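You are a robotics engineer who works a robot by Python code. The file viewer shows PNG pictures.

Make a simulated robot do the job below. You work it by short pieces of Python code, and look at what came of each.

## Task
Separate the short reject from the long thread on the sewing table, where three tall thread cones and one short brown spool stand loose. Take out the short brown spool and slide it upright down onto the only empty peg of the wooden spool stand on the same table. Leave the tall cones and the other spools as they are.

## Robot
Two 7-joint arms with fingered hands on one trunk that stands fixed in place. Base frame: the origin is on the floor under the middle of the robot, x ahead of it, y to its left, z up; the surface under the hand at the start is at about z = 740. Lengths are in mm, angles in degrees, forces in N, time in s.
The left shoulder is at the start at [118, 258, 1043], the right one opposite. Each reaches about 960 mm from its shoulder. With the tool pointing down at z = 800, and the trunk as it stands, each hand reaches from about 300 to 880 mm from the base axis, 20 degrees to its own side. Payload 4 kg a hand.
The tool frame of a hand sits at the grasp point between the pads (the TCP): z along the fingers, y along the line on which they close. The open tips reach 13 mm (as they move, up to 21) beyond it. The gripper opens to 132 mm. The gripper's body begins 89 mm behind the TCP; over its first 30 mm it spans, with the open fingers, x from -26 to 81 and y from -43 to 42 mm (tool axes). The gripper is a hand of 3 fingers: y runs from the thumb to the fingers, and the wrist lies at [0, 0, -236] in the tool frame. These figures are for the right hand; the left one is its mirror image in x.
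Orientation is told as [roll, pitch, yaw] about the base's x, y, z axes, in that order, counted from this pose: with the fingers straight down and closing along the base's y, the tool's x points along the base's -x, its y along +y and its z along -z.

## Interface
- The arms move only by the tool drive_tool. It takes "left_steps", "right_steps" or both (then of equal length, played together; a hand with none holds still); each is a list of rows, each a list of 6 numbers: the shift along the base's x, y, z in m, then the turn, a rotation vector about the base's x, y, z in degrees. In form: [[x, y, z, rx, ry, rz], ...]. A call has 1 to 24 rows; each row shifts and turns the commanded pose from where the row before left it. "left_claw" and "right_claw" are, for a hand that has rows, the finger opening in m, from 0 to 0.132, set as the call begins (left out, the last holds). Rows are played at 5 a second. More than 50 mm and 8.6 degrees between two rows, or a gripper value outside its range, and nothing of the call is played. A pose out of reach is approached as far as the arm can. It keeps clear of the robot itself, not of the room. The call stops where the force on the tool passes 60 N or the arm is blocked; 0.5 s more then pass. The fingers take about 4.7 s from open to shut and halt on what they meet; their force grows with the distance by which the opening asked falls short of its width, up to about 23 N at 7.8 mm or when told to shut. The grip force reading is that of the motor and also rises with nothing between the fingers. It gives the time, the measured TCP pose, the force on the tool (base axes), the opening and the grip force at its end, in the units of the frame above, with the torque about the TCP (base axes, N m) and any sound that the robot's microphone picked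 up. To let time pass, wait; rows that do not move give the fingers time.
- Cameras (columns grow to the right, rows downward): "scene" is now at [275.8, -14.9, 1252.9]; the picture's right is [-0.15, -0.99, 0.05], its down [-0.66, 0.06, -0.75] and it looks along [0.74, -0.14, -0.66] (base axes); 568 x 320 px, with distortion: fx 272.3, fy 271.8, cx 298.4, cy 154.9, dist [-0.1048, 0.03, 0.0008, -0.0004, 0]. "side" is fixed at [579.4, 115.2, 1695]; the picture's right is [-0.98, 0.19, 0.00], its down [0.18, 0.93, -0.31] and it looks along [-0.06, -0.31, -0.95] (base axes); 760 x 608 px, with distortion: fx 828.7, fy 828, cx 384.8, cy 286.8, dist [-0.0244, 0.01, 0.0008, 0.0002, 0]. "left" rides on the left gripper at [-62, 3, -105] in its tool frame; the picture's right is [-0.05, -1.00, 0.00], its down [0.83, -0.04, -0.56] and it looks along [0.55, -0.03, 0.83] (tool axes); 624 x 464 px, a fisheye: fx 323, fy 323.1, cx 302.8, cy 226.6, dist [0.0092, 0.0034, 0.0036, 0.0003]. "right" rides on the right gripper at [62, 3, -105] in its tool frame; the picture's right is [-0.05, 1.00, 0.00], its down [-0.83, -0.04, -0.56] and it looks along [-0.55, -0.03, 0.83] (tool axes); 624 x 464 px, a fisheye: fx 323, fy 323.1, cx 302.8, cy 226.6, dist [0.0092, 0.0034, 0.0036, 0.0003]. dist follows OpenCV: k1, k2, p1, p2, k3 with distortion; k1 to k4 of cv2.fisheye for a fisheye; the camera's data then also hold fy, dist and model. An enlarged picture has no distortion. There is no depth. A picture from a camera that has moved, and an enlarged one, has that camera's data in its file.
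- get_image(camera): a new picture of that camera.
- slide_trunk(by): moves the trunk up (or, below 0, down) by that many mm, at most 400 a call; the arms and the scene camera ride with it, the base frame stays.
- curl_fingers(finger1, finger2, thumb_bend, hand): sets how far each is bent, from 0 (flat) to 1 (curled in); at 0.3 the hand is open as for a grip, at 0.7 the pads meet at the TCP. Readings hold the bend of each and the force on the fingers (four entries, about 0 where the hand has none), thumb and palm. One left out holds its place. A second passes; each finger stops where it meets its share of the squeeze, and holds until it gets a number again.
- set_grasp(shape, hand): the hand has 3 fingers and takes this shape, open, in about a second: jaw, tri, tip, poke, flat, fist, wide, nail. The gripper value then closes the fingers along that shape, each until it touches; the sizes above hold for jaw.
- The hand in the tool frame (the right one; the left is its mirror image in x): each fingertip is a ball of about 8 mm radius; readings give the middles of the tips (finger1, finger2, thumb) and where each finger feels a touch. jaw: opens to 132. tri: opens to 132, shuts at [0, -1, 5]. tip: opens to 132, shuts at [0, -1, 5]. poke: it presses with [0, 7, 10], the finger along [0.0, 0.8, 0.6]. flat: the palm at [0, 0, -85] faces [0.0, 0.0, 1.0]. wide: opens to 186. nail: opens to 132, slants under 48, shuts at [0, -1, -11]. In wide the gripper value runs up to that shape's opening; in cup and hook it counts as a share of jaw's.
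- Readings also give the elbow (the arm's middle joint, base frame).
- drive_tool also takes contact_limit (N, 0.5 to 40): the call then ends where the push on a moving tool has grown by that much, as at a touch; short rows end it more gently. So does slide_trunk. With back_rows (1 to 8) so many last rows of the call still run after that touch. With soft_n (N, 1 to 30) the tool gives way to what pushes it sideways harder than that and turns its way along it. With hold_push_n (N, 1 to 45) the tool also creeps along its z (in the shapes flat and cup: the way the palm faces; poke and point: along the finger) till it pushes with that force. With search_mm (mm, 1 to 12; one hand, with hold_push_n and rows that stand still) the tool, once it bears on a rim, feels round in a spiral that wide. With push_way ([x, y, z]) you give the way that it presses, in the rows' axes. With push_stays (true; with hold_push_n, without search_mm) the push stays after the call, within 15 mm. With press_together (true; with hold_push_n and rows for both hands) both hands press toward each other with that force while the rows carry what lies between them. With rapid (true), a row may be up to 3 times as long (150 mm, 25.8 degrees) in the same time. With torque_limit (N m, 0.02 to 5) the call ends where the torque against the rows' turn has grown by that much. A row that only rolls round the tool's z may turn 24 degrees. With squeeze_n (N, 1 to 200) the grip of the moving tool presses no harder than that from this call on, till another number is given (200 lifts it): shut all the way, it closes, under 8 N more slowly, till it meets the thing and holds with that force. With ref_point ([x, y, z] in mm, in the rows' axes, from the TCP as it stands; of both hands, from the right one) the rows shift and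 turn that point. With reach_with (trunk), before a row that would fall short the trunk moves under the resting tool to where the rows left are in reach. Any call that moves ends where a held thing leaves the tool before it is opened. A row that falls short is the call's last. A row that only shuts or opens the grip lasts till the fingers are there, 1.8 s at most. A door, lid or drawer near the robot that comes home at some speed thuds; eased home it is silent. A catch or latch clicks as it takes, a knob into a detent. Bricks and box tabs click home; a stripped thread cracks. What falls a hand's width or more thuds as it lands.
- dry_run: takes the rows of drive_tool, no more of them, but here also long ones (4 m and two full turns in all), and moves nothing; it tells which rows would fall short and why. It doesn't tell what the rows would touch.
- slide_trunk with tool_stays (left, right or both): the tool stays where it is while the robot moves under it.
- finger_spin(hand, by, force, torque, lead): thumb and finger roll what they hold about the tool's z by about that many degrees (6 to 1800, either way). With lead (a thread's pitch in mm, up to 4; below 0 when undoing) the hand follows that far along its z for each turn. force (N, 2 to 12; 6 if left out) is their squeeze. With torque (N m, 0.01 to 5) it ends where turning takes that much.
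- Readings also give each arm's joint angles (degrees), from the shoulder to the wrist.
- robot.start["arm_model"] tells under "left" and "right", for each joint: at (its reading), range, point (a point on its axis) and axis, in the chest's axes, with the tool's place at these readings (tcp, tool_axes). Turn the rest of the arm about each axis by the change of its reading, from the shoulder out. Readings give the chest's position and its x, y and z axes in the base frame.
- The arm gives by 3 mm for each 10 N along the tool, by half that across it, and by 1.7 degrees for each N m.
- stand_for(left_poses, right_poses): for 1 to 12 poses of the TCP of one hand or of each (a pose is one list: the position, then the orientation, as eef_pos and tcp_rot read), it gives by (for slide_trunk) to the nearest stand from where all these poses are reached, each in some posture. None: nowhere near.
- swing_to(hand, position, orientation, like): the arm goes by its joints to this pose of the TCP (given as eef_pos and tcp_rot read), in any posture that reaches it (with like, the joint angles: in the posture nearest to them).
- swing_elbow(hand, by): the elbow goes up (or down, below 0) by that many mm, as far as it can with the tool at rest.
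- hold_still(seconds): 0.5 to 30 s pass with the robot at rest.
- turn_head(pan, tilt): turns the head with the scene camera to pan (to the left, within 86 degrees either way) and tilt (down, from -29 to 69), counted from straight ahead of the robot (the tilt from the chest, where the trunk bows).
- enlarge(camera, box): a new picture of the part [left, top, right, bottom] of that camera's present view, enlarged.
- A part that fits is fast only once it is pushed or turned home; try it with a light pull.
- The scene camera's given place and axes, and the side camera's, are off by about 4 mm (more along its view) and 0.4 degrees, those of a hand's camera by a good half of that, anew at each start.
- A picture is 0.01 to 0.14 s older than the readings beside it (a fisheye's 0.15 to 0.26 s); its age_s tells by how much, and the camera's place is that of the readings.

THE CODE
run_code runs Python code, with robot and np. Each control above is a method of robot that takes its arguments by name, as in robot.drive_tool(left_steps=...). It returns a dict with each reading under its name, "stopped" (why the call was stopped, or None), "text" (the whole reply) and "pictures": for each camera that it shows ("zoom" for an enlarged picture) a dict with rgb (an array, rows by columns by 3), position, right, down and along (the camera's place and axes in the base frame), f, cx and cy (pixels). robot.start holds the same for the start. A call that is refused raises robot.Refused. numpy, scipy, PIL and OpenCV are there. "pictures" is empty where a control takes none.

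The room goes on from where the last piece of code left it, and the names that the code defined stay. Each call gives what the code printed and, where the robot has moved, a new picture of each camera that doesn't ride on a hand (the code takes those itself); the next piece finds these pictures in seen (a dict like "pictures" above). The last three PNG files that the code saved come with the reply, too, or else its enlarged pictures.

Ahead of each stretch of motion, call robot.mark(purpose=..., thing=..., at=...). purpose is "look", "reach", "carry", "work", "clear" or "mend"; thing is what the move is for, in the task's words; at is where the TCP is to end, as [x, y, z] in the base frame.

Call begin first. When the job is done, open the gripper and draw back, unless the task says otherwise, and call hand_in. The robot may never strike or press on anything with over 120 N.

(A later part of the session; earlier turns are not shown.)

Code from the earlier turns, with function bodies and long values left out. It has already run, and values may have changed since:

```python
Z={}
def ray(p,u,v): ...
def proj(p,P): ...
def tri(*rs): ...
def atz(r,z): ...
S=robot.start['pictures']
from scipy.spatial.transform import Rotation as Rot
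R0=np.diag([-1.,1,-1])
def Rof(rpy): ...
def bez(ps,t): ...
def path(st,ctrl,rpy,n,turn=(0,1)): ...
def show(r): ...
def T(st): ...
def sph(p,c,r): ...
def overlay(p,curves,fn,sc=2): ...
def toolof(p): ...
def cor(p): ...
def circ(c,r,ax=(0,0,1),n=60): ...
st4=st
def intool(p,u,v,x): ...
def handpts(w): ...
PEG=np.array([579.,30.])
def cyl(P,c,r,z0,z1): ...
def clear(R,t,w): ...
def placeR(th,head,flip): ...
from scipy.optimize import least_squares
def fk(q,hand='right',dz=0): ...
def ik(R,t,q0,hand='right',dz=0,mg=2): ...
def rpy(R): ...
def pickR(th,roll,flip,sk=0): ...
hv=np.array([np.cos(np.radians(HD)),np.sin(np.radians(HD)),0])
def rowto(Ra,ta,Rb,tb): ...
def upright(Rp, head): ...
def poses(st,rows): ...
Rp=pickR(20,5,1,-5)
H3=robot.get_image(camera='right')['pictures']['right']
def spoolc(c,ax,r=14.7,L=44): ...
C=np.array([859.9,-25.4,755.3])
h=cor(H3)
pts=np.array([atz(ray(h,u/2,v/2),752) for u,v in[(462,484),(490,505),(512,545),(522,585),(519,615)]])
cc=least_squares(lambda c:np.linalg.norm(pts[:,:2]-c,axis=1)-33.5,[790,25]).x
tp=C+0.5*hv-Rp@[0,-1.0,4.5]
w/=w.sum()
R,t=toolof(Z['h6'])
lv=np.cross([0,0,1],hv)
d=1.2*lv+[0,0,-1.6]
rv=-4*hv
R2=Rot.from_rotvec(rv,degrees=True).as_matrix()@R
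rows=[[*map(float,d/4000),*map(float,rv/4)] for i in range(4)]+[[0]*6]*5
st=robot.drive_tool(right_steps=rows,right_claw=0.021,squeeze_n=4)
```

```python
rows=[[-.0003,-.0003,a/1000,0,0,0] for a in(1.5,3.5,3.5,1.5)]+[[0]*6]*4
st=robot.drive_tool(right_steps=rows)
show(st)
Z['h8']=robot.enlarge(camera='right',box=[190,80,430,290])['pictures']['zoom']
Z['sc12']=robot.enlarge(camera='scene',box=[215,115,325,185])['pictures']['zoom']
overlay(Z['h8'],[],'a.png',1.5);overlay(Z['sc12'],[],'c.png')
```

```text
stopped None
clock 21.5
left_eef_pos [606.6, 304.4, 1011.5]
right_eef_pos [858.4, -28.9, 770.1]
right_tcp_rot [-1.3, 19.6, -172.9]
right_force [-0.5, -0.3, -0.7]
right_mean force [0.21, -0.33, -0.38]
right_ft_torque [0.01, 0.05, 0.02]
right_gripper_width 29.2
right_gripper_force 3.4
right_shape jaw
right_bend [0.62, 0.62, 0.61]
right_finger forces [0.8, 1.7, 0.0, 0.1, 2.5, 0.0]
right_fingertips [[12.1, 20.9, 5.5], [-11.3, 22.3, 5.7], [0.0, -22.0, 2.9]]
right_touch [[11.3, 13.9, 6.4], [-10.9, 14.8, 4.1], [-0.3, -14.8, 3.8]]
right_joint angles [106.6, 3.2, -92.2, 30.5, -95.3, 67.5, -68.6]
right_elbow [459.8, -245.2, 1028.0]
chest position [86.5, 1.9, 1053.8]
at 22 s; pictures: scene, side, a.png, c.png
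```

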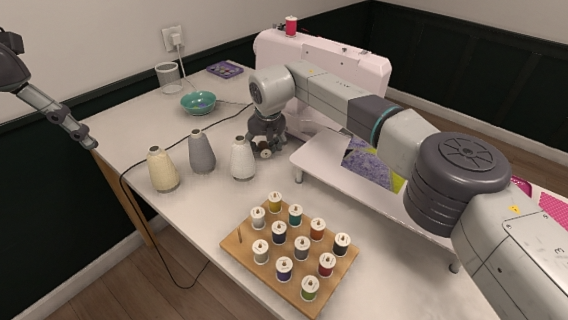

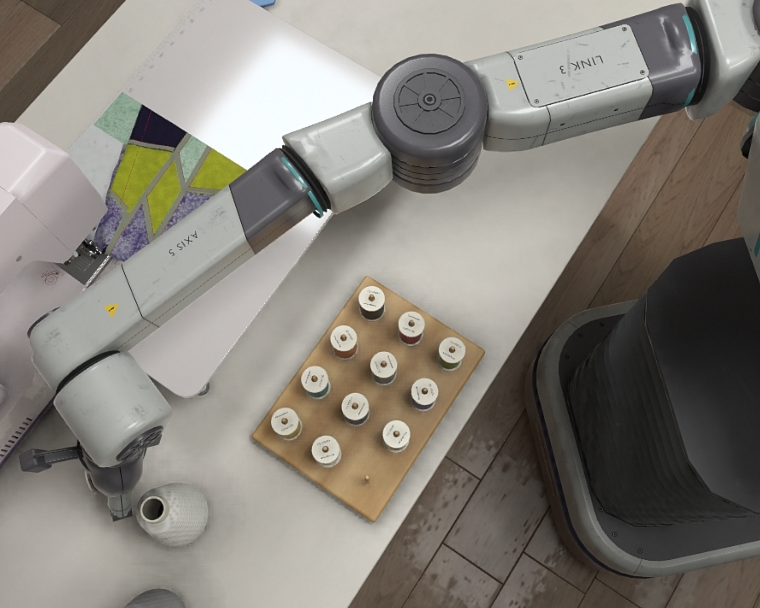

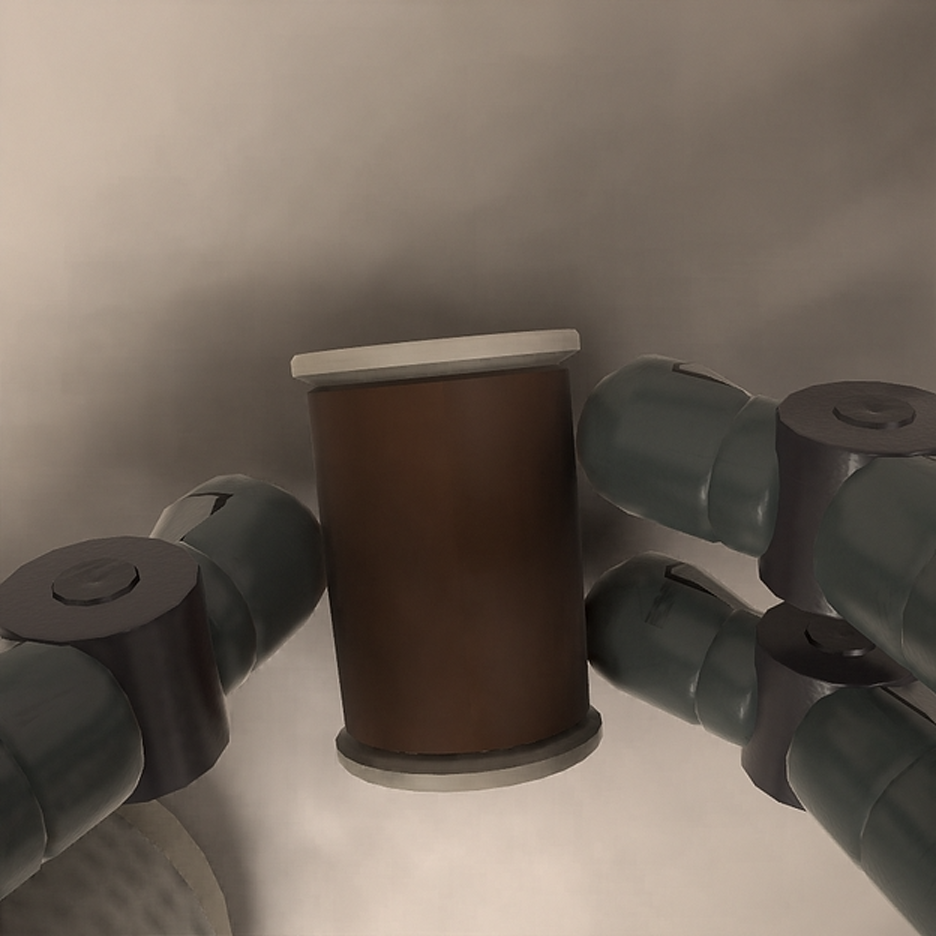

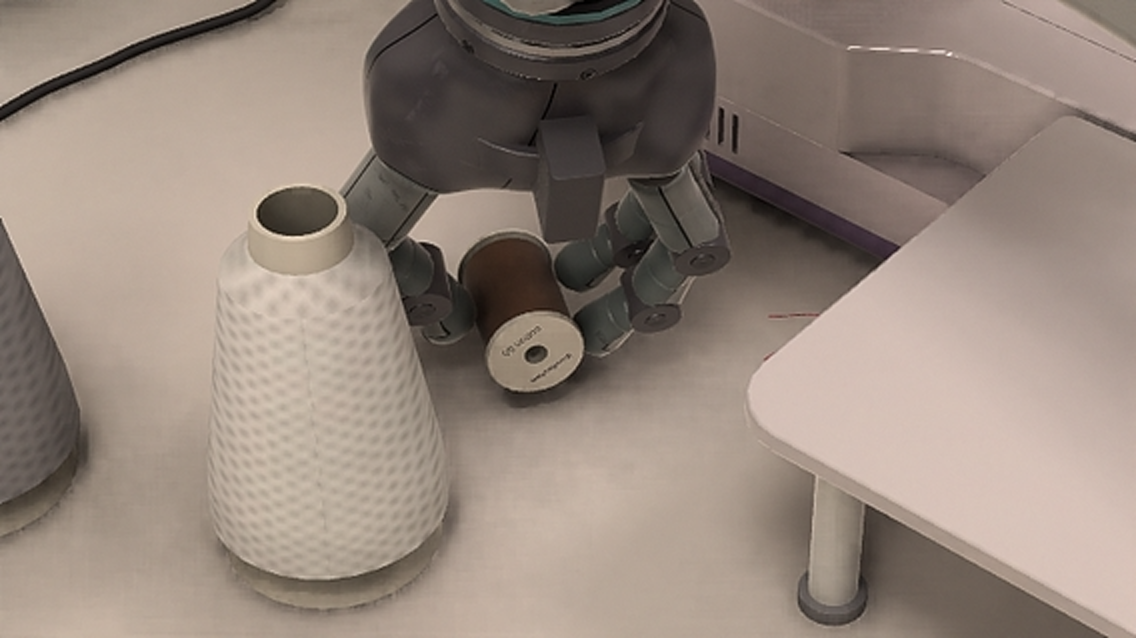

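```python
h=cor(Z['h7']);R7,t7=toolof(Z['h7'])
for z in(755,757):
    a=atz(ray(h,435.5/1.5,354/1.5),z);b=atz(ray(h,469/1.5,736/1.5),z)
    print(a,b,np.linalg.norm(a-b),np.linalg.norm(atz(ray(h,291.5/1.5,367/1.5),z)-atz(ray(h,579.5/1.5,341/1.5),z)))
a=atz(ray(h,435.5/1.5,354/1.5),756);b=atz(ray(h,469/1.5,736/1.5),756)
ax_t=R7.T@(b-a)/np.linalg.norm(b-a);c_t=R7.T@((a+b)/2-t7);print(ax_t,c_t)
def upright(head):
    Q=Rot.align_vectors([[0,0,1]],[ax_t])[0].as_matrix();z=Q[:,2]
    return Rot.from_euler('z',head-np.degrees(np.arctan2(z[1],z[0])),degrees=True).as_matrix()@Q
print('table edge',[atz(ray(S['side'],*uv),738) for uv in[(349,607),(445,457),(600,213)]])
Rn,tn=T(st)
for hd in(-38,-42,-46):
    Q=upright(hd);print(hd,rpy(Q),np.linalg.norm(Rot.from_matrix(Q@Rn.T).as_rotvec(degrees=True)),clear(Q,np.r_[PEG,777]-Q@c_t,28))
Q=upright(-42)
hov=np.r_[PEG,811+22.5+18]-Q@c_t
# lift, then turn while carrying
def spline(P,n):
    from scipy.interpolate import CubicSpline
    P=np.array(P,float);L=np.r_[0,np.cumsum(np.linalg.norm(np.diff(P,axis=0),axis=1))]
    return CubicSpline(L/L[-1],P)
N=24
rows=path(st,[tn+[-5,-8,110],[840,-50,960],[700,-20,950],hov+[10,-5,70],hov],rpy(Q),N)
rv=Rot.from_matrix(Q@Rn.T).as_rotvec(degrees=True)
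w=np.array([0,0,0,0,.3,.7]+[1]*16+[.7,.3]);w/=w.sum()
for r,a in zip(rows,w): r[3:]=[float(x) for x in rv*a]
print(np.linalg.norm(np.array(rows)[:,3:],axis=1).max())
q=np.array(st['right_joint angles'])
for R,t in poses(st,rows):
    q,e=ik(R,t,q);print(t.round(),R[:,2].round(2),clear(R,t,28),q.round(),round(e,1))
print(robot.dry_run(right_steps=rows)['text'])
```

```text
[880.3 -22.2 755. ] [837.2 -29.7 755. ] 43.74768565307189 31.35123602029112
[880.3 -22.2 757. ] [837.9 -29.6 757. ] 43.04091077103269 30.841530441921964
[-0.94090489  0.03745768 -0.33659999] [-1.32475566  0.83449636  5.33373455]
table edge [array([626.8, 155.7, 738. ]), array([490.7,  19. , 738. ]), array([ 234.8, -238.8,  738. ])]
-38 [6.349889648366424, -70.20371081060713, -44.74515307916238] 147.08384539837962 {'cone': 159.2, 'ext': 191.1, 'table': -8.6, 'spools': 2.0}
-42 [6.349889648366418, -70.20371081060713, -48.74515307916237] 144.39229840422098 {'cone': 158.2, 'ext': 189.6, 'table': -8.6, 'spools': 4.7}
-46 [6.349889648366418, -70.20371081060713, -52.745153079162364] 141.72547738789527 {'cone': 157.2, 'ext': 188.2, 'table': -8.6, 'spools': 6.2}
8.021794355790055
[858. -29. 772.] [ 0.33  0.06 -0.94] {'cone': 4.3, 'ext': 46.5, 'table': 13.7, 'spools': 109.2} [106.   1. -92.  26. -95.  67. -71.] 0.0
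[858. -29. 777.] [ 0.33  0.06 -0.94] {'cone': 4.8, 'ext': 46.0, 'table': 19.2, 'spools': 112.5} [107.   1. -92.  27. -95.  68. -71.] 0.0
[858. -30. 786.] [ 0.33  0.06 -0.94] {'cone': 5.7, 'ext': 45.6, 'table': 28.3, 'spools': 118.2} [107.   2. -92.  27. -95.  69. -71.] 0.0
[857. -31. 799.] [ 0.33  0.06 -0.94] {'cone': 14.3, 'ext': 47.2, 'table': 40.7, 'spools': 126.5} [108.   2. -91.  28. -94.  70. -70.] 0.0
[855. -32. 814.] [ 0.32  0.04 -0.95] {'cone': 14.5, 'ext': 54.8, 'table': 57.0, 'spools': 138.9} [110.   2. -91.  28. -94.  72. -72.] 0.0
[852. -34. 833.] [ 0.3  -0.   -0.95] {'cone': 15.8, 'ext': 64.8, 'table': 76.3, 'spools': 154.9} [112.  -1. -92.  24. -95.  76. -78.] 0.0
[847. -35. 853.] [ 0.28 -0.07 -0.96] {'cone': 23.6, 'ext': 76.5, 'table': 94.8, 'spools': 162.1} [114.  -5. -93.  19. -95.  80. -86.] 0.0
[838. -36. 875.] [ 0.26 -0.14 -0.96] {'cone': 27.0, 'ext': 83.2, 'table': 114.5, 'spools': 160.0} [116.  -7. -94.  16. -97.  85. -92.] 0.0
[823. -35. 895.] [ 0.25 -0.21 -0.95] {'cone': 33.5, 'ext': 92.5, 'table': 133.4, 'spools': 156.4} [118.  -7. -96.  20. -98.  89. -96.] 0.0
[802. -33. 912.] [ 0.24 -0.28 -0.93] {'cone': 40.2, 'ext': 101.8, 'table': 148.7, 'spools': 147.4} [121.  -6. -98.  27. -99.  93. -98.] 0.0
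[777. -29. 923.] [ 0.25 -0.35 -0.9 ] {'cone': 52.1, 'ext': 105.8, 'table': 158.9, 'spools': 135.9} [123.  -4. -99.  35. -99.  97. -99.] 0.0
[750. -23. 929.] [ 0.26 -0.42 -0.87] {'cone': 67.9, 'ext': 112.5, 'table': 164.2, 'spools': 123.4} [ 125.   -3. -101.   43. -100.  100. -100.] 0.0
[723. -16. 931.] [ 0.28 -0.48 -0.83] {'cone': 80.3, 'ext': 120.3, 'table': 165.6, 'spools': 111.6} [ 127.   -3. -102.   50. -100.  103. -102.] 0.0
[696.  -9. 929.] [ 0.3  -0.53 -0.79] {'cone': 88.0, 'ext': 131.0, 'table': 163.9, 'spools': 103.2} [ 128.   -3. -103.   56. -101.  105. -103.] 0.0
[671.  -2. 925.] [ 0.33 -0.58 -0.75] {'cone': 99.3, 'ext': 139.5, 'table': 159.9, 'spools': 95.4} [ 129.   -4. -105.   61. -101.  108. -105.] 0.0
[648.   6. 919.] [ 0.37 -0.62 -0.7 ] {'cone': 113.0, 'ext': 149.2, 'table': 154.0, 'spools': 85.0} [ 130.   -6. -106.   65. -102.  109. -107.] 0.0
[627.  13. 910.] [ 0.41 -0.65 -0.64] {'cone': 127.6, 'ext': 159.9, 'table': 146.6, 'spools': 77.9} [ 130.   -7. -108.   69. -102.  111. -110.] 0.0
[609.  19. 900.] [ 0.45 -0.67 -0.59] {'cone': 141.8, 'ext': 170.0, 'table': 138.0, 'spools': 73.4} [ 131.   -9. -109.   72. -103.  112. -112.] 0.0
[595.  24. 889.] [ 0.5  -0.68 -0.54] {'cone': 154.4, 'ext': 178.2, 'table': 128.6, 'spools': 70.1} [ 131.  -12. -111.   75. -104.  112. -116.] 0.0
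[585.  28. 878.] [ 0.55 -0.68 -0.48] {'cone': 164.7, 'ext': 184.3, 'table': 117.3, 'spools': 58.5} [ 131.  -14. -113.   77. -106.  113. -119.] 0.0
[579.  31. 868.] [ 0.6  -0.68 -0.43] {'cone': 170.2, 'ext': 188.4, 'table': 97.2, 'spools': 49.4} [ 131.  -16. -115.   79. -107.  112. -123.] 0.0
[576.  32. 859.] [ 0.65 -0.66 -0.38] {'cone': 172.8, 'ext': 191.0, 'table': 80.3, 'spools': 43.3} [ 132.  -17. -117.   81. -109.  111. -128.] 0.0
[575.  33. 854.] [ 0.68 -0.64 -0.35] {'cone': 170.6, 'ext': 192.4, 'table': 69.8, 'spools': 39.9} [ 132.  -18. -118.   83. -110.  111. -131.] 0.0
[574.  33. 852.] [ 0.7  -0.63 -0.34] {'cone': 170.5, 'ext': 192.9, 'table': 65.9, 'spools': 39.0} [ 132.  -19. -119.   83. -110.  110. -132.] 0.0
every row is in reach
right fingertips at the last pose, as now bent (base frame): [[589.0, 48.0, 839.0], [595.0, 43.0, 862.0], [561.0, 15.0, 850.0]]
at 22 s; pictures: scene, side
```

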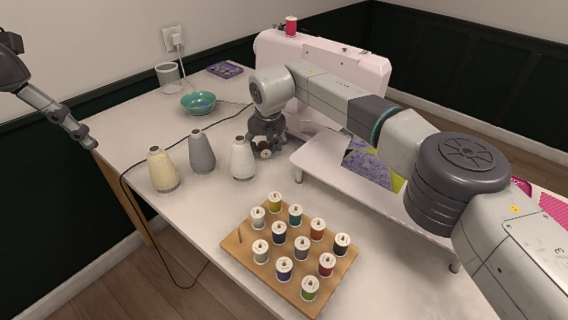

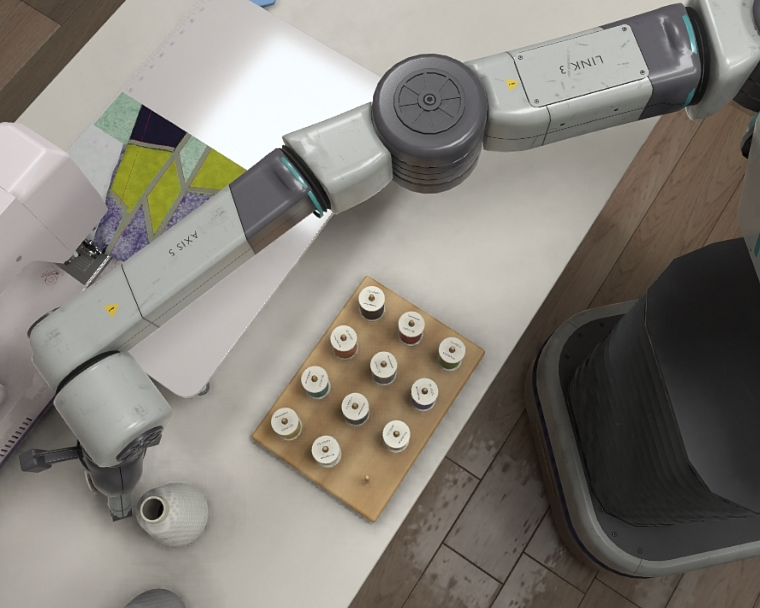

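```python
HL=handpts(132);HL[:,0]*=-1;PL=np.array(st['left_eef_pos'])+HL[:,:3]@R0.T
def leftclear(q):
    R,t,J=fk(q);W=J[5];f=(W-J[4])/np.linalg.norm(W-J[4]);a=np.cross(R[:,2],f);a/=np.linalg.norm(a)
    B=[(W,62),(W+55*a,50),(W+50*a-80*f,48),(W+60*R[:,2],45)]
    return round(min((np.linalg.norm(PL-c,axis=1)-HL[:,3]-r).min() for c,r in B)),a.round(1)
print(leftclear(st4['right_joint angles']))
def slerp(A,B,s): return Rot.from_rotvec(Rot.from_matrix(B@A.T).as_rotvec()*s).as_matrix()@A
def carry(bend,ctrl,w):
    M=Rot.from_rotvec(bend,degrees=True).as_matrix()@slerp(Rn,Q,.5)
    ss=np.linspace(0,1,101);Rs=[slerp(slerp(Rn,M,s),slerp(M,Q,s),s) for s in ss]
    L=np.r_[0,np.cumsum([Rot.from_matrix(b@a.T).magnitude() for a,b in zip(Rs,Rs[1:])])]
    s=np.interp(np.r_[0,np.cumsum(w)]/np.sum(w)*L[-1],L,ss);Rs=[slerp(slerp(Rn,M,x),slerp(M,Q,x),x) for x in s]
    rows=path(st,ctrl,rpy(Q),24)
    for r,a,b in zip(rows,Rs,Rs[1:]): r[3:]=[float(x) for x in Rot.from_matrix(b@a.T).as_rotvec(degrees=True)]
    return rows
rows=carry([26,-22,0],[tn+[-5,-8,110],[835,-55,940],[660,-70,925],hov+[0,-25,55],hov],[0,0,0,.2,.6]+[1]*17+[.8,.4])
print(np.linalg.norm(np.array(rows)[:,3:],axis=1).max())
q=np.array(st['right_joint angles'])
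for R,t in poses(st,rows):
    q,e=ik(R,t,q);print(t.round(),R[:,2].round(2),clear(R,t,28),q.round(),round(e,1),leftclear(q)[0])
print(robot.dry_run(right_steps=rows)['text'])
P_=poses(st,rows);P_=[T(st)]+P_[1::2]
print(robot.dry_run(right_steps=[rowto(*a,*b) for a,b in zip(P_,P_[1:])]+[[0,0,-.025,0,0,0]]*3+[[-.025,.022,.008,0,0,0],[-.01,.0,.04,0,0,0]])['text'])
```

```text
(235, array([ 0.8, -0.6,  0. ]))
7.7617187366811535
[858. -29. 772.] [ 0.33  0.06 -0.94] {'cone': 4.3, 'ext': 46.5, 'table': 13.7, 'spools': 109.2} [106.   1. -92.  26. -95.  67. -71.] 0.0 252
[858. -29. 777.] [ 0.33  0.06 -0.94] {'cone': 4.8, 'ext': 46.0, 'table': 19.0, 'spools': 112.4} [107.   1. -92.  27. -95.  68. -71.] 0.0 251
[858. -30. 786.] [ 0.33  0.06 -0.94] {'cone': 5.6, 'ext': 45.5, 'table': 27.8, 'spools': 117.9} [107.   2. -92.  27. -95.  69. -71.] 0.0 251
[856. -31. 798.] [ 0.34  0.05 -0.94] {'cone': 9.1, 'ext': 47.5, 'table': 40.2, 'spools': 125.1} [108.   2. -92.  29. -95.  70. -71.] 0.0 248
[855. -33. 813.] [ 0.35  0.02 -0.94] {'cone': 10.8, 'ext': 54.9, 'table': 56.4, 'spools': 133.6} [110.   3. -93.  31. -96.  71. -73.] 0.0 240
[851. -35. 831.] [ 0.38 -0.03 -0.93] {'cone': 7.4, 'ext': 63.7, 'table': 72.6, 'spools': 142.7} [112.   4. -94.  35. -98.  72. -76.] 0.0 228
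[844. -38. 850.] [ 0.4  -0.08 -0.92] {'cone': 15.5, 'ext': 71.9, 'table': 89.8, 'spools': 150.0} [115.   5. -96.  39. -99.  74. -80.] 0.0 215
[832. -41. 869.] [ 0.41 -0.13 -0.9 ] {'cone': 22.5, 'ext': 76.4, 'table': 107.2, 'spools': 145.2} [ 118.    6.  -97.   44. -100.   77.  -83.] 0.0 201
[815. -44. 886.] [ 0.43 -0.18 -0.89] {'cone': 30.9, 'ext': 80.4, 'table': 122.5, 'spools': 136.1} [ 121.    8.  -99.   50. -102.   80.  -85.] 0.0 185
[793. -46. 899.] [ 0.44 -0.23 -0.87] {'cone': 42.2, 'ext': 80.4, 'table': 133.9, 'spools': 125.0} [ 123.    9. -100.   57. -103.   83.  -87.] 0.0 168
[767. -46. 908.] [ 0.46 -0.27 -0.85] {'cone': 56.2, 'ext': 79.9, 'table': 141.2, 'spools': 112.6} [ 126.   10. -102.   63. -103.   86.  -89.] 0.0 151
[740. -44. 912.] [ 0.47 -0.32 -0.82] {'cone': 74.5, 'ext': 84.6, 'table': 145.0, 'spools': 99.1} [ 128.   11. -103.   69. -104.   89.  -91.] 0.0 134
[713. -40. 914.] [ 0.49 -0.37 -0.79] {'cone': 85.2, 'ext': 93.7, 'table': 146.1, 'spools': 85.4} [ 130.   10. -105.   75. -104.   91.  -93.] 0.0 118
[687. -35. 913.] [ 0.5  -0.41 -0.76] {'cone': 95.3, 'ext': 107.7, 'table': 145.2, 'spools': 77.1} [ 132.    9. -106.   79. -105.   94.  -95.] 0.0 104
[662. -28. 910.] [ 0.52 -0.45 -0.72] {'cone': 107.8, 'ext': 121.8, 'table': 142.6, 'spools': 74.5} [ 133.    7. -107.   83. -105.   97.  -97.] 0.0 94
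[639. -20. 905.] [ 0.54 -0.49 -0.69] {'cone': 121.7, 'ext': 134.4, 'table': 138.6, 'spools': 69.7} [ 134.    4. -108.   85. -105.  100. -100.] 0.0 79
[619. -10. 899.] [ 0.56 -0.53 -0.64] {'cone': 135.7, 'ext': 147.5, 'table': 133.6, 'spools': 64.9} [ 134.    1. -109.   86. -105.  102. -103.] 0.0 66
[603.  -0. 892.] [ 0.58 -0.56 -0.6 ] {'cone': 148.8, 'ext': 160.1, 'table': 127.5, 'spools': 63.1} [ 135.   -3. -111.   87. -105.  104. -106.] 0.0 62
[590.   9. 883.] [ 0.6  -0.58 -0.55] {'cone': 160.0, 'ext': 171.4, 'table': 120.8, 'spools': 58.8} [ 135.   -6. -112.   87. -105.  106. -110.] 0.0 65
[582.  18. 874.] [ 0.62 -0.6  -0.5 ] {'cone': 168.7, 'ext': 180.3, 'table': 113.8, 'spools': 50.1} [ 134.  -10. -114.   86. -106.  107. -115.] 0.0 72
[577.  25. 866.] [ 0.64 -0.62 -0.45] {'cone': 172.6, 'ext': 186.4, 'table': 99.3, 'spools': 44.0} [ 134.  -14. -116.   85. -106.  108. -120.] 0.0 83
[575.  30. 858.] [ 0.67 -0.63 -0.4 ] {'cone': 174.0, 'ext': 190.2, 'table': 82.5, 'spools': 40.6} [ 134.  -17. -118.   84. -107.  109. -125.] 0.0 95
[574.  32. 854.] [ 0.69 -0.63 -0.36] {'cone': 171.1, 'ext': 192.2, 'table': 70.8, 'spools': 39.1} [ 134.  -19. -119.   83. -108.  109. -130.] 0.0 104
[574.  33. 852.] [ 0.7  -0.63 -0.34] {'cone': 170.5, 'ext': 192.9, 'table': 65.9, 'spools': 39.0} [ 134.  -20. -120.   83. -108.  109. -132.] 0.0 108
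every row is in reach
right fingertips at the last pose, as now bent (base frame): [[589.0, 48.0, 839.0], [595.0, 43.0, 862.0], [561.0, 15.0, 850.0]]
right hand would fall short: row 16, 17 (row 16: the arm would meet the robot's body; short by 18.0 mm and 0.0 degrees; the last pose is in reach with the trunk moved by 100.0 mm; with reach_with the robot looks for a place from which the rows are in reach)
right fingertips at the last pose, as now bent (base frame): [[554.0, 70.0, 812.0], [560.0, 65.0, 835.0], [526.0, 37.0, 823.0]]
at 22 s; pictures: scene, side
```

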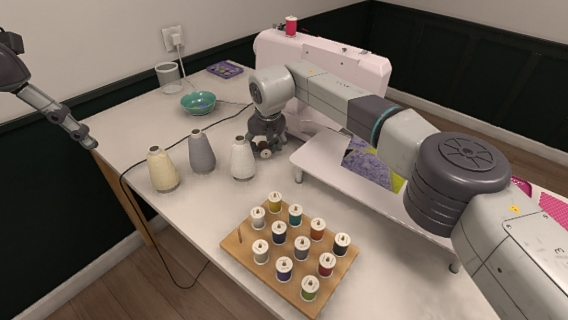

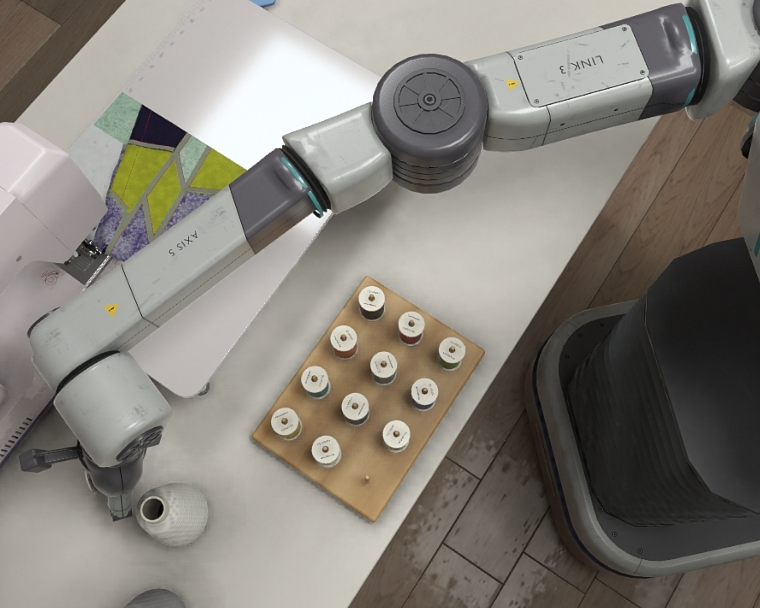

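```python
rows=carry([26,-22,0],[tn+[0,-22,110],[838,-68,940],[660,-70,925],hov+[0,-25,55],hov],[0,0,0,0,.3,.7]+[1]*16+[.8,.4])
print(np.linalg.norm(np.array(rows)[:,3:],axis=1).max())
cl=[clear(R,t,28) for R,t in poses(st,rows)];print([c['cone'] for c in cl][:10],min(c['ext'] for c in cl),min(c['spools'] for c in cl))
P_=[T(st)]+poses(st,rows)[1::2]
tx=robot.dry_run(right_steps=[rowto(*a,*b) for a,b in zip(P_,P_[1:])]+[[0,0,-.025,0,0,0]]*3+[[-.003,.003,.02,0,0,0],[0,0,.04,0,0,0],[0,0,.04,0,0,0]])['text'];print(tx)
if tx.startswith('every row'):
    robot.mark(purpose='carry',thing='short brown spool onto the empty peg',at=[574,33,778])
    st=robot.drive_tool(right_steps=rows)
    show(st);print(hov,rpy(Q))
    def look(tag):
        o={}
        R,t=T(st);c=t+R@c_t
        for cam,P,hw,hh in[('right',(c+np.r_[PEG,800])/2,150,150),('side',c,60,50),('left',(c+np.r_[PEG,800])/2,50,50)]:
            g=robot.get_image(camera=cam)['pictures'][cam];u,v=proj(g,P)[0];Z[tag+cam+'full']=g
            v=max(v,hh)
            Z[tag+cam]=robot.enlarge(camera=cam,box=[int(u-hw),int(v-hh),int(u+hw),int(v+hh)])['pictures']['zoom']
            overlay(Z[tag+cam],[],cam+'.png',1.5)
    look('A')
```

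```text
8.103154567046913
[4.4, 5.4, 7.0, 14.7, 17.3, 16.9, 23.3, 31.4, 38.4, 48.8] 44.7 39.0
every row is in reach
right fingertips at the last pose, as now bent (base frame): [[586.0, 51.0, 864.0], [592.0, 46.0, 887.0], [558.0, 17.0, 875.0]]
stopped None
clock 27.3
left_eef_pos [606.5, 304.4, 1011.5]
right_eef_pos [574.4, 31.2, 854.0]
right_tcp_rot [6.2, -69.9, -48.5]
right_force [0.6, -0.3, -0.3]
right_ft_torque [-0.01, 0.0, -0.01]
right_gripper_width 29.2
right_gripper_force 4.0
right_shape jaw
right_bend [0.62, 0.62, 0.61]
right_finger forces [0.8, 1.6, 0.0, 0.1, 2.5, 0.1]
right_fingertips [[12.1, 20.9, 5.5], [-11.3, 22.3, 5.7], [0.0, -22.0, 2.9]]
right_touch [[10.9, 14.0, 6.1], [-10.8, 15.1, 4.1], [-0.1, -15.3, 3.2]]
right_joint angles [130.7, -17.0, -116.6, 85.0, -112.8, 112.7, -132.7]
right_elbow [415.9, -131.4, 1148.9]
chest position [84.8, 2.6, 1055.2]
[574.40545267  33.08582315 852.01760642] [6.349889648366418, -70.20371081060713, -48.74515307916237]
at 27 s; pictures: scene, side, right.png, side.png, left.png
```

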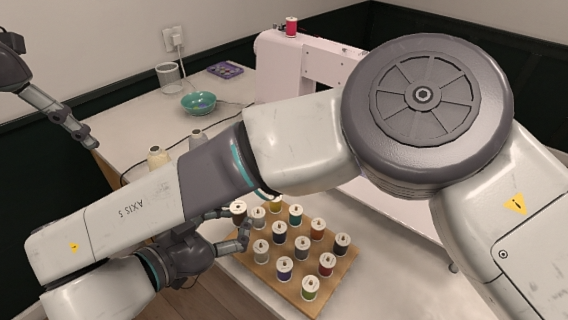

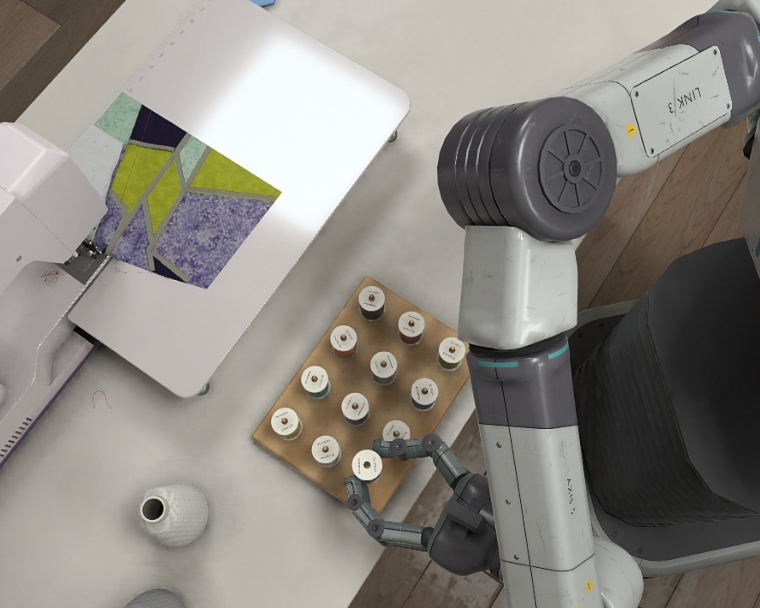

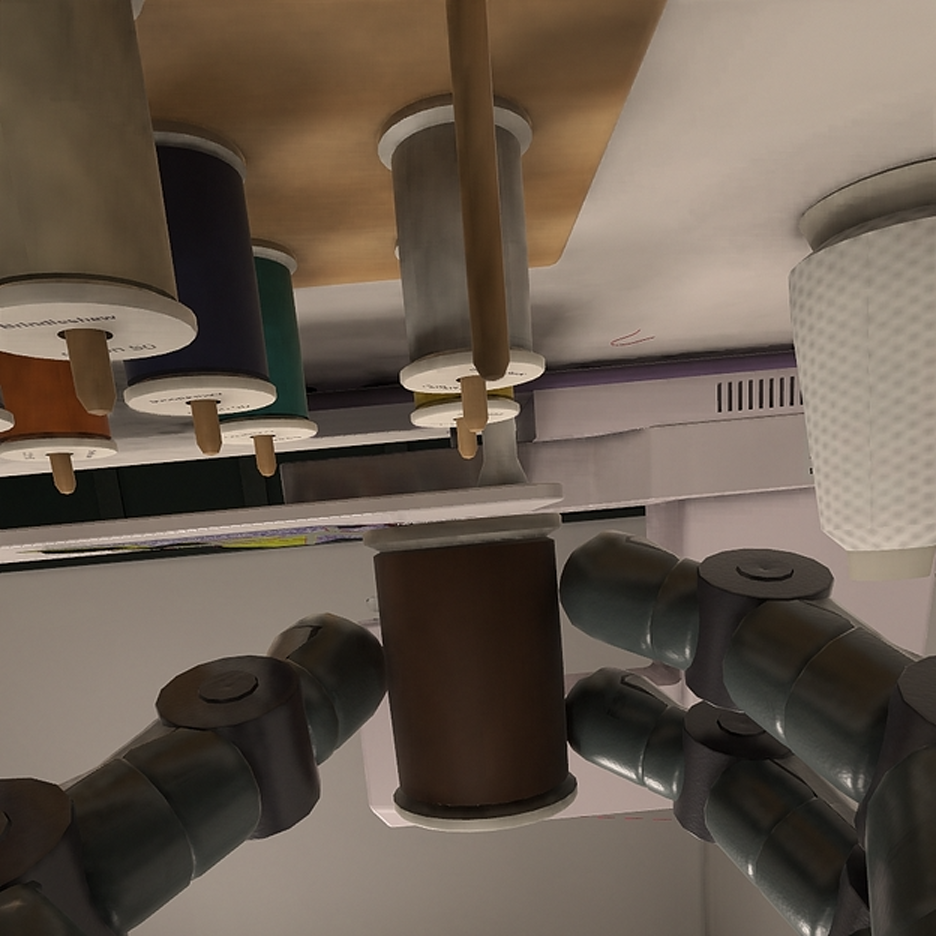

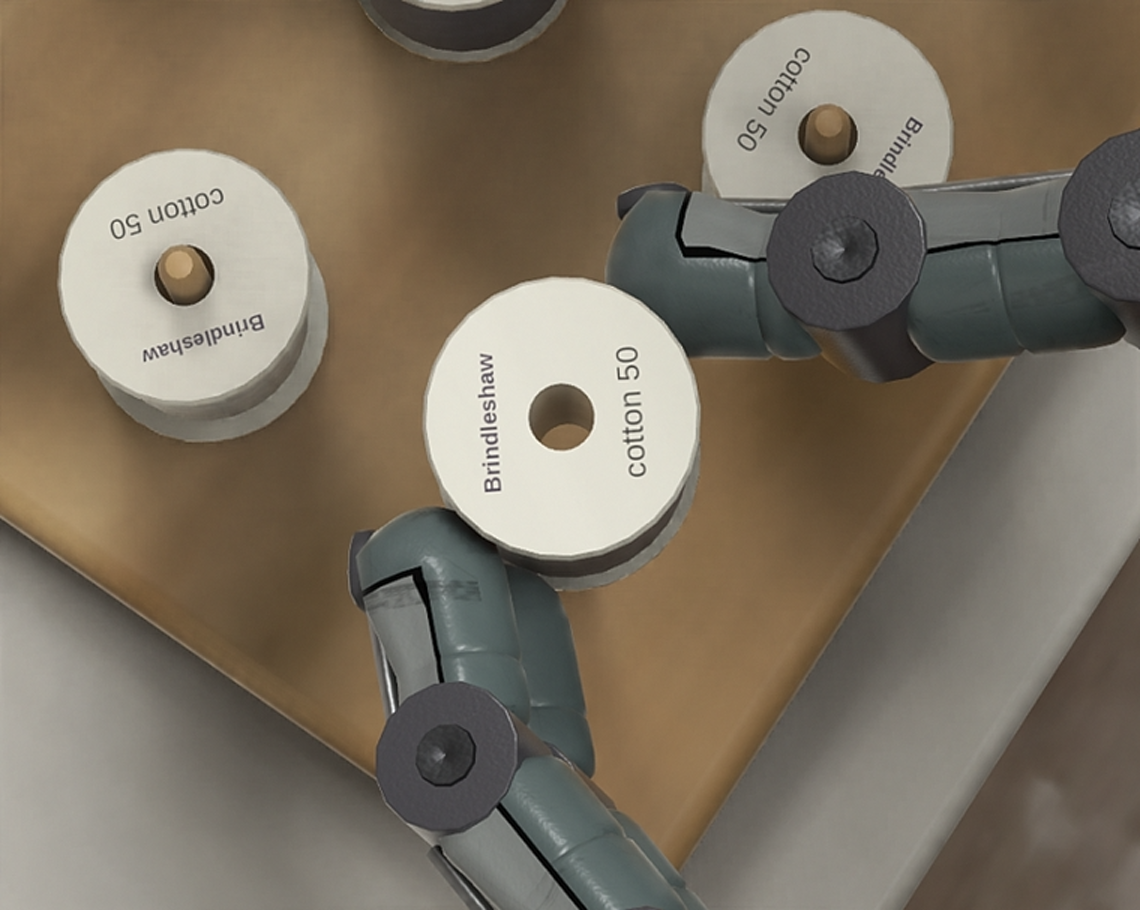

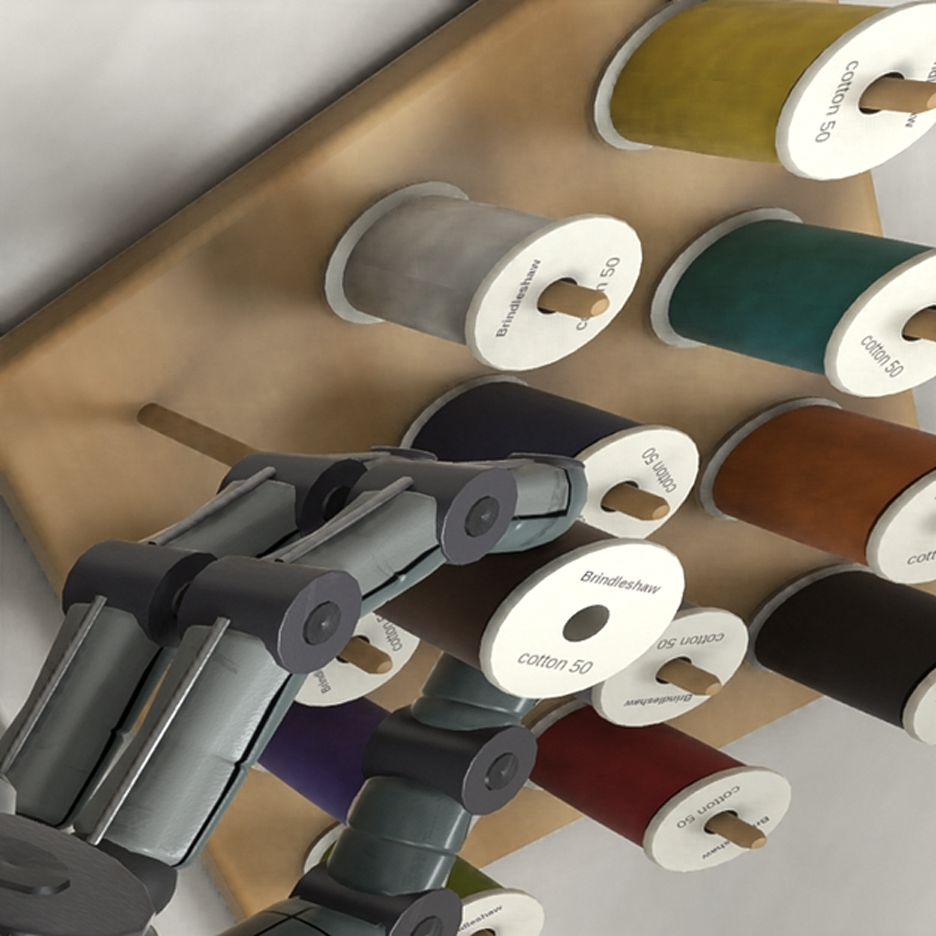

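```python
s=Z['Aside'];h=cor(Z['Aright'])
pegS=atz(ray(Z['sd1'],389.5,338),809);print('peg',pegS,atz(ray(Z['sd1'],393.5,361),754))
top=atz(ray(s,561.5/1.5,417/1.5),809+21+45);bot=atz(ray(s,570.5/1.5,457/1.5),809+21);print(top,bot,pegS-bot)
print('white peg check',atz(ray(s,178/1.5,261/1.5),809),atz(ray(Z['sd1'],177.5,191),809))
R,t=toolof(Z['Aright']);c=t+R@c_t;print(t,c,R@ax_t)
n=c-h['position'];n[2]=0;n/=np.linalg.norm(n);l=np.cross([0,0,1],n)
def onpl(h,u,v,c):
    o,d=ray(h,u/1.5,v/1.5);P=o+d*((c-o)@n)/(d@n);return round((P-c)@l,2),round(P[2],1)
print(n,l,'peg',onpl(h,466,0,c),onpl(h,491,360,c),onpl(h,492,378,c),'spool',onpl(h,462.5,530,c),onpl(h,485.5,793,c))
print((pegS-bot)@l,(pegS-bot)@n)
overlay(s,[circ(top,15),circ(top,3.5,n=20),circ(bot,15),circ(bot,3.5,n=20),circ(pegS,2.6,n=20)],'a.png',1.5)
```

```text
peg [582.   30.6 809. ] [582.2  30.4 754. ]
[579.5  25.6 875. ] [579.3  25.2 830. ] [  2.7   5.4 -21. ]
white peg check [620.1  -7.8 809. ] [620.1  -7.7 809. ]
[570.24871066  30.87596255 851.99024674] [574.85467727  27.81183955 851.44249603] [ 0.00592765 -0.00118434  0.99990533]
[ 0.72436282 -0.68941897  0.        ] [ 0.68941897  0.72436282 -0.        ] peg (np.float64(6.35), np.float64(761.1)) (np.float64(6.25), np.float64(805.9)) (np.float64(6.21), np.float64(808.4)) spool (np.float64(-0.05), np.float64(829.8)) (np.float64(0.12), np.float64(873.1))
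5.772990416546547 -1.7670828080375849
at 27 s; pictures: a.png
```

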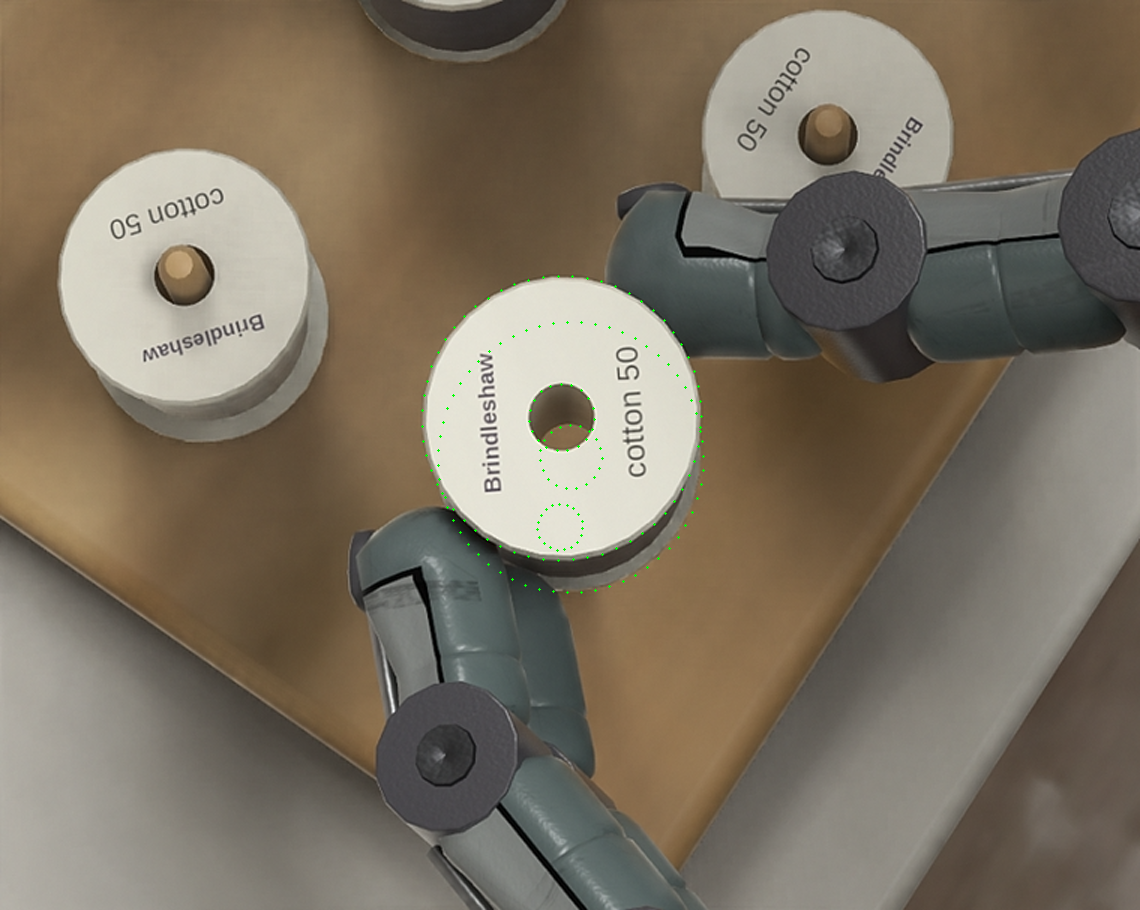

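```python
rows=[[2.9*a/1000,5.5*a/1000,-b/1000,0,0,0] for a,b in[(.3,2),(.4,5),(.3,5.5),(0,3)]]
st=robot.drive_tool(right_steps=rows)
show(st);look('B')
```

```text
stopped None
clock 28.6
left_eef_pos [606.7, 304.3, 1011.5]
right_eef_pos [577.0, 37.1, 835.7]
right_tcp_rot [6.1, -69.9, -48.5]
right_force [0.8, 0.0, -0.6]
right_ft_torque [-0.04, 0.05, 0.0]
right_gripper_width 28.9
right_gripper_force 4.2
right_shape jaw
right_bend [0.63, 0.62, 0.61]
right_finger forces [1.0, 1.3, 0.0, 0.0, 2.3, 0.1]
right_fingertips [[12.1, 20.9, 5.5], [-11.9, 21.4, 5.0], [0.7, -22.8, 4.0]]
right_touch [[10.3, 13.6, 5.4], [-11.8, 14.7, 3.9], [0.4, -14.9, 4.0]]
right_joint angles [127.1, -17.6, -116.3, 82.9, -116.0, 113.7, -133.2]
right_elbow [422.4, -128.5, 1127.8]
chest position [85.7, 2.6, 1054.7]
at 29 s; pictures: scene, side, right.png, side.png, left.png
```

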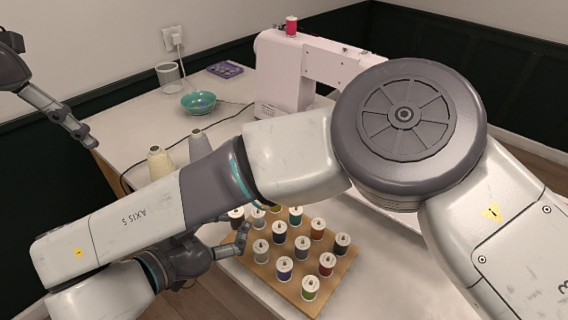

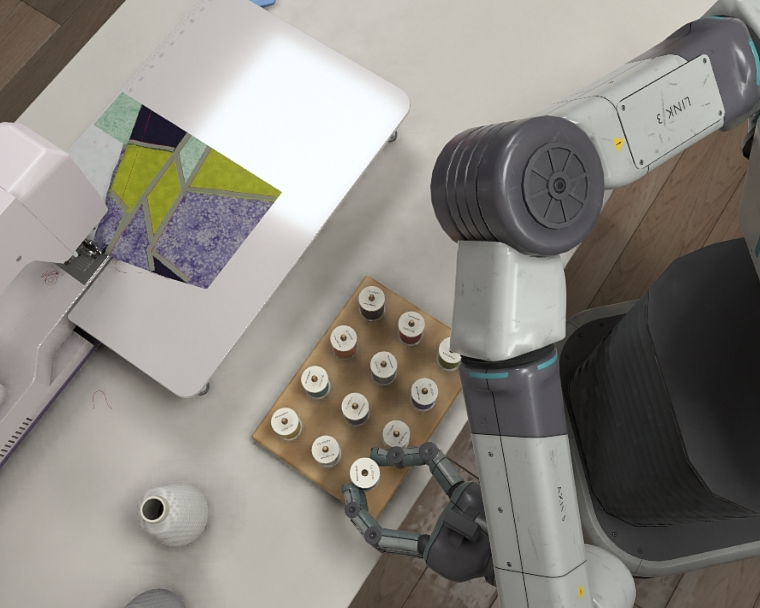

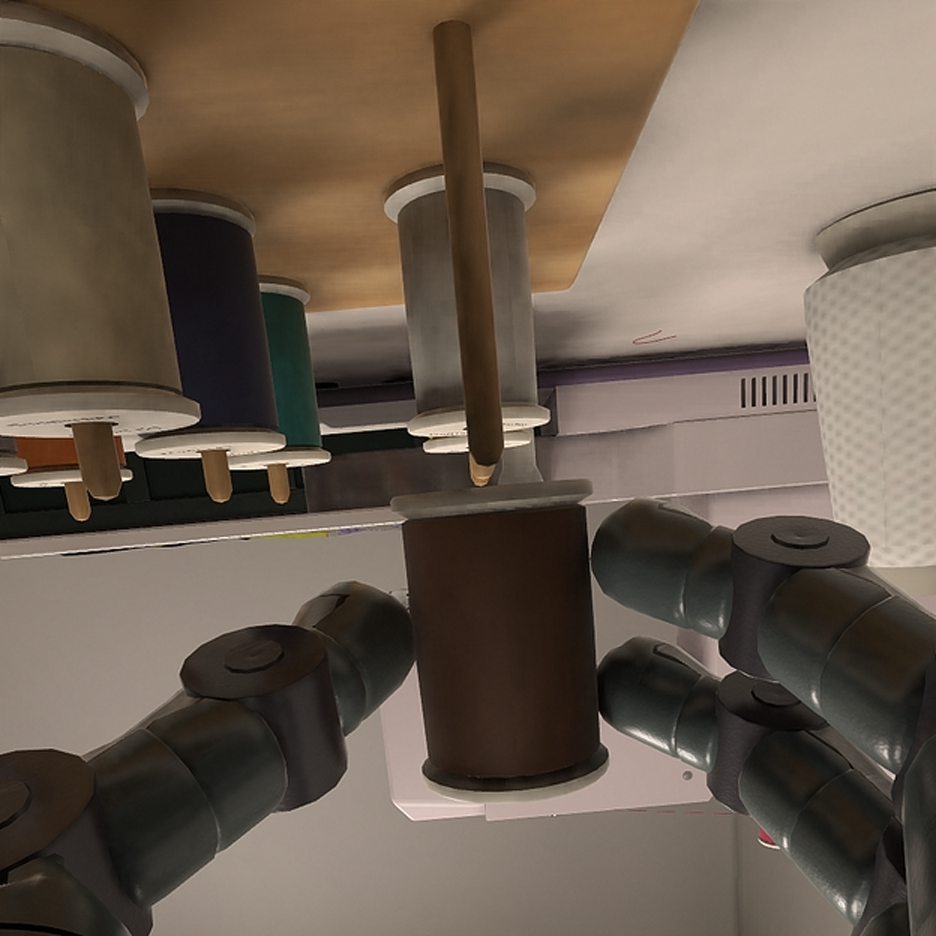

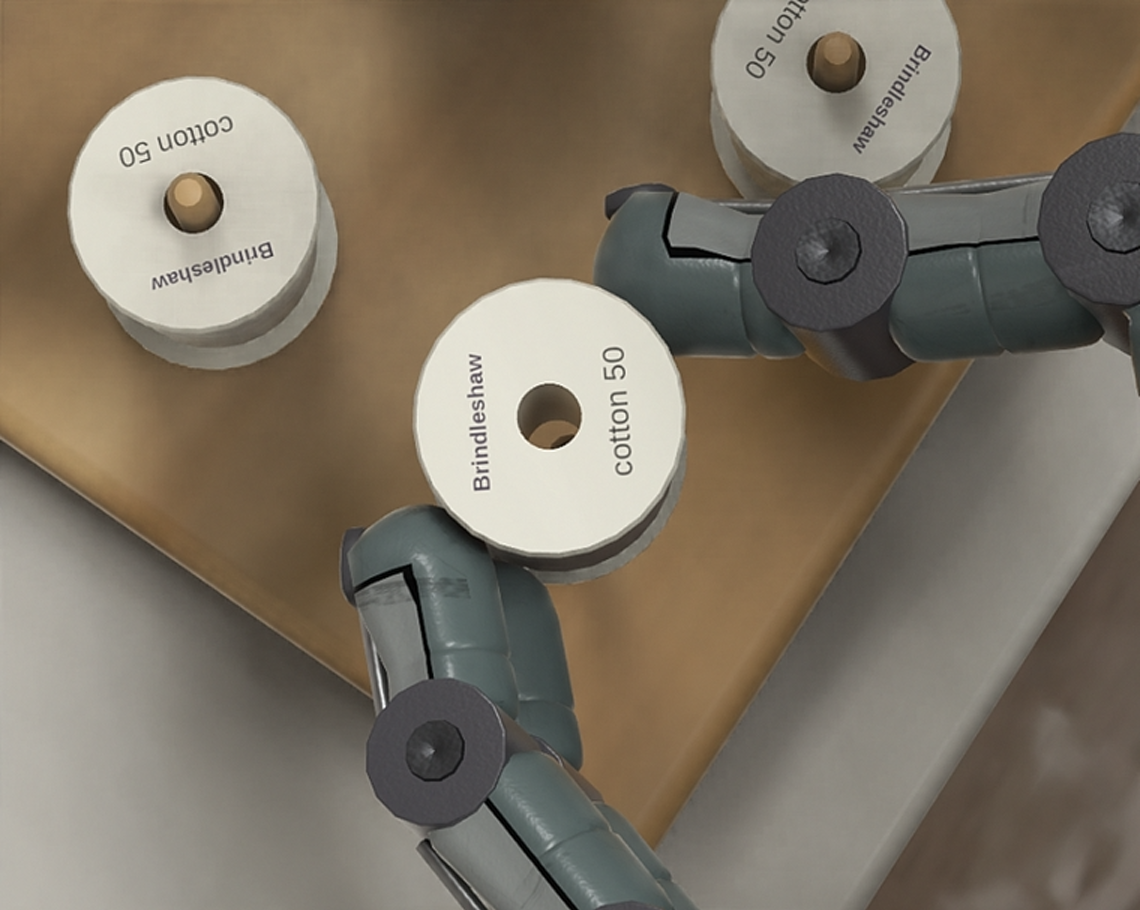

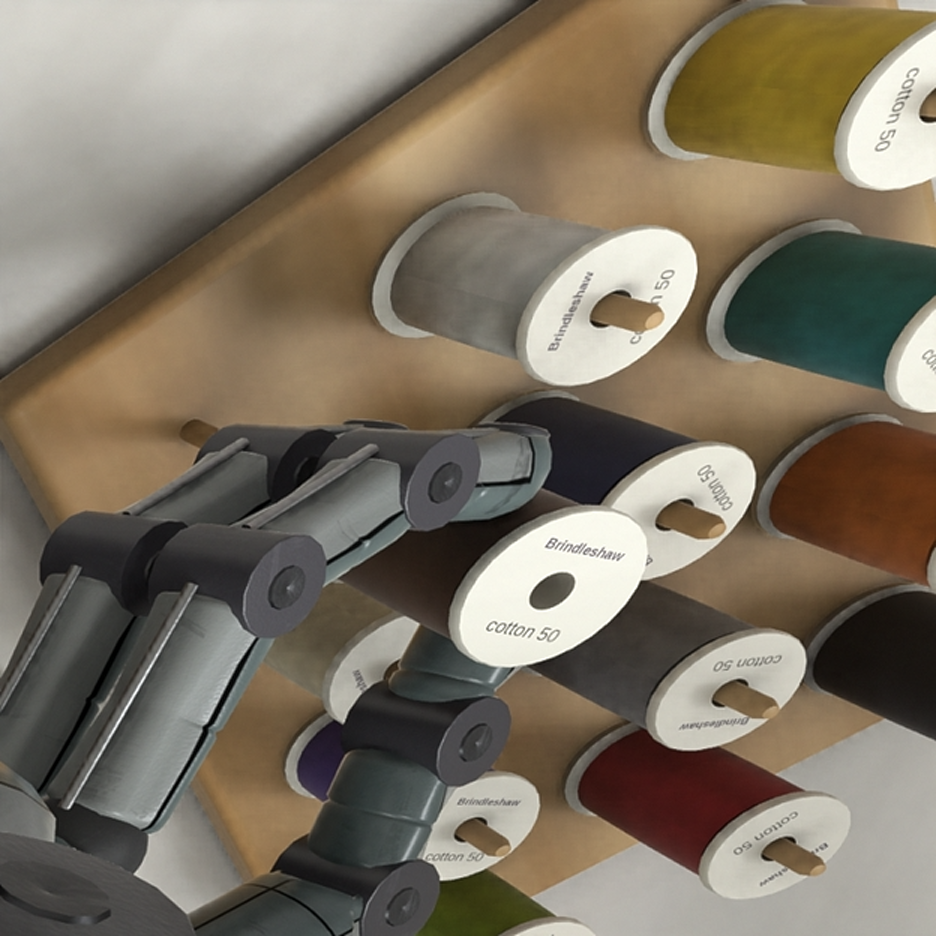

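```python
s=Z['Bside']
top=atz(ray(s,549.5/1.5,416/1.5),809+4+45);bot=atz(ray(s,557.5/1.5,451.5/1.5),809+4);print(top,bot,pegS-bot,(pegS-bot)@l,(pegS-bot)@n)
print(proj(s,pegS)*1.5)
print(robot.dry_run(right_steps=[[-.001,.0007,-.002,0,0,0]]+[[0,0,-.01,0,0,0]]*6)['text'])
```

```text
[583.2  30.9 858. ] [583.2  30.4 813. ] [-1.2  0.2 -4. ] -0.6824301951211413 -1.007119173080838
[[568.56513251 453.96432458]]
every row is in reach
right fingertips at the last pose, as now bent (base frame): [[591.0, 54.0, 762.0], [596.0, 48.0, 784.0], [563.0, 19.0, 772.0]]
at 29 s; pictures: scene, side
```

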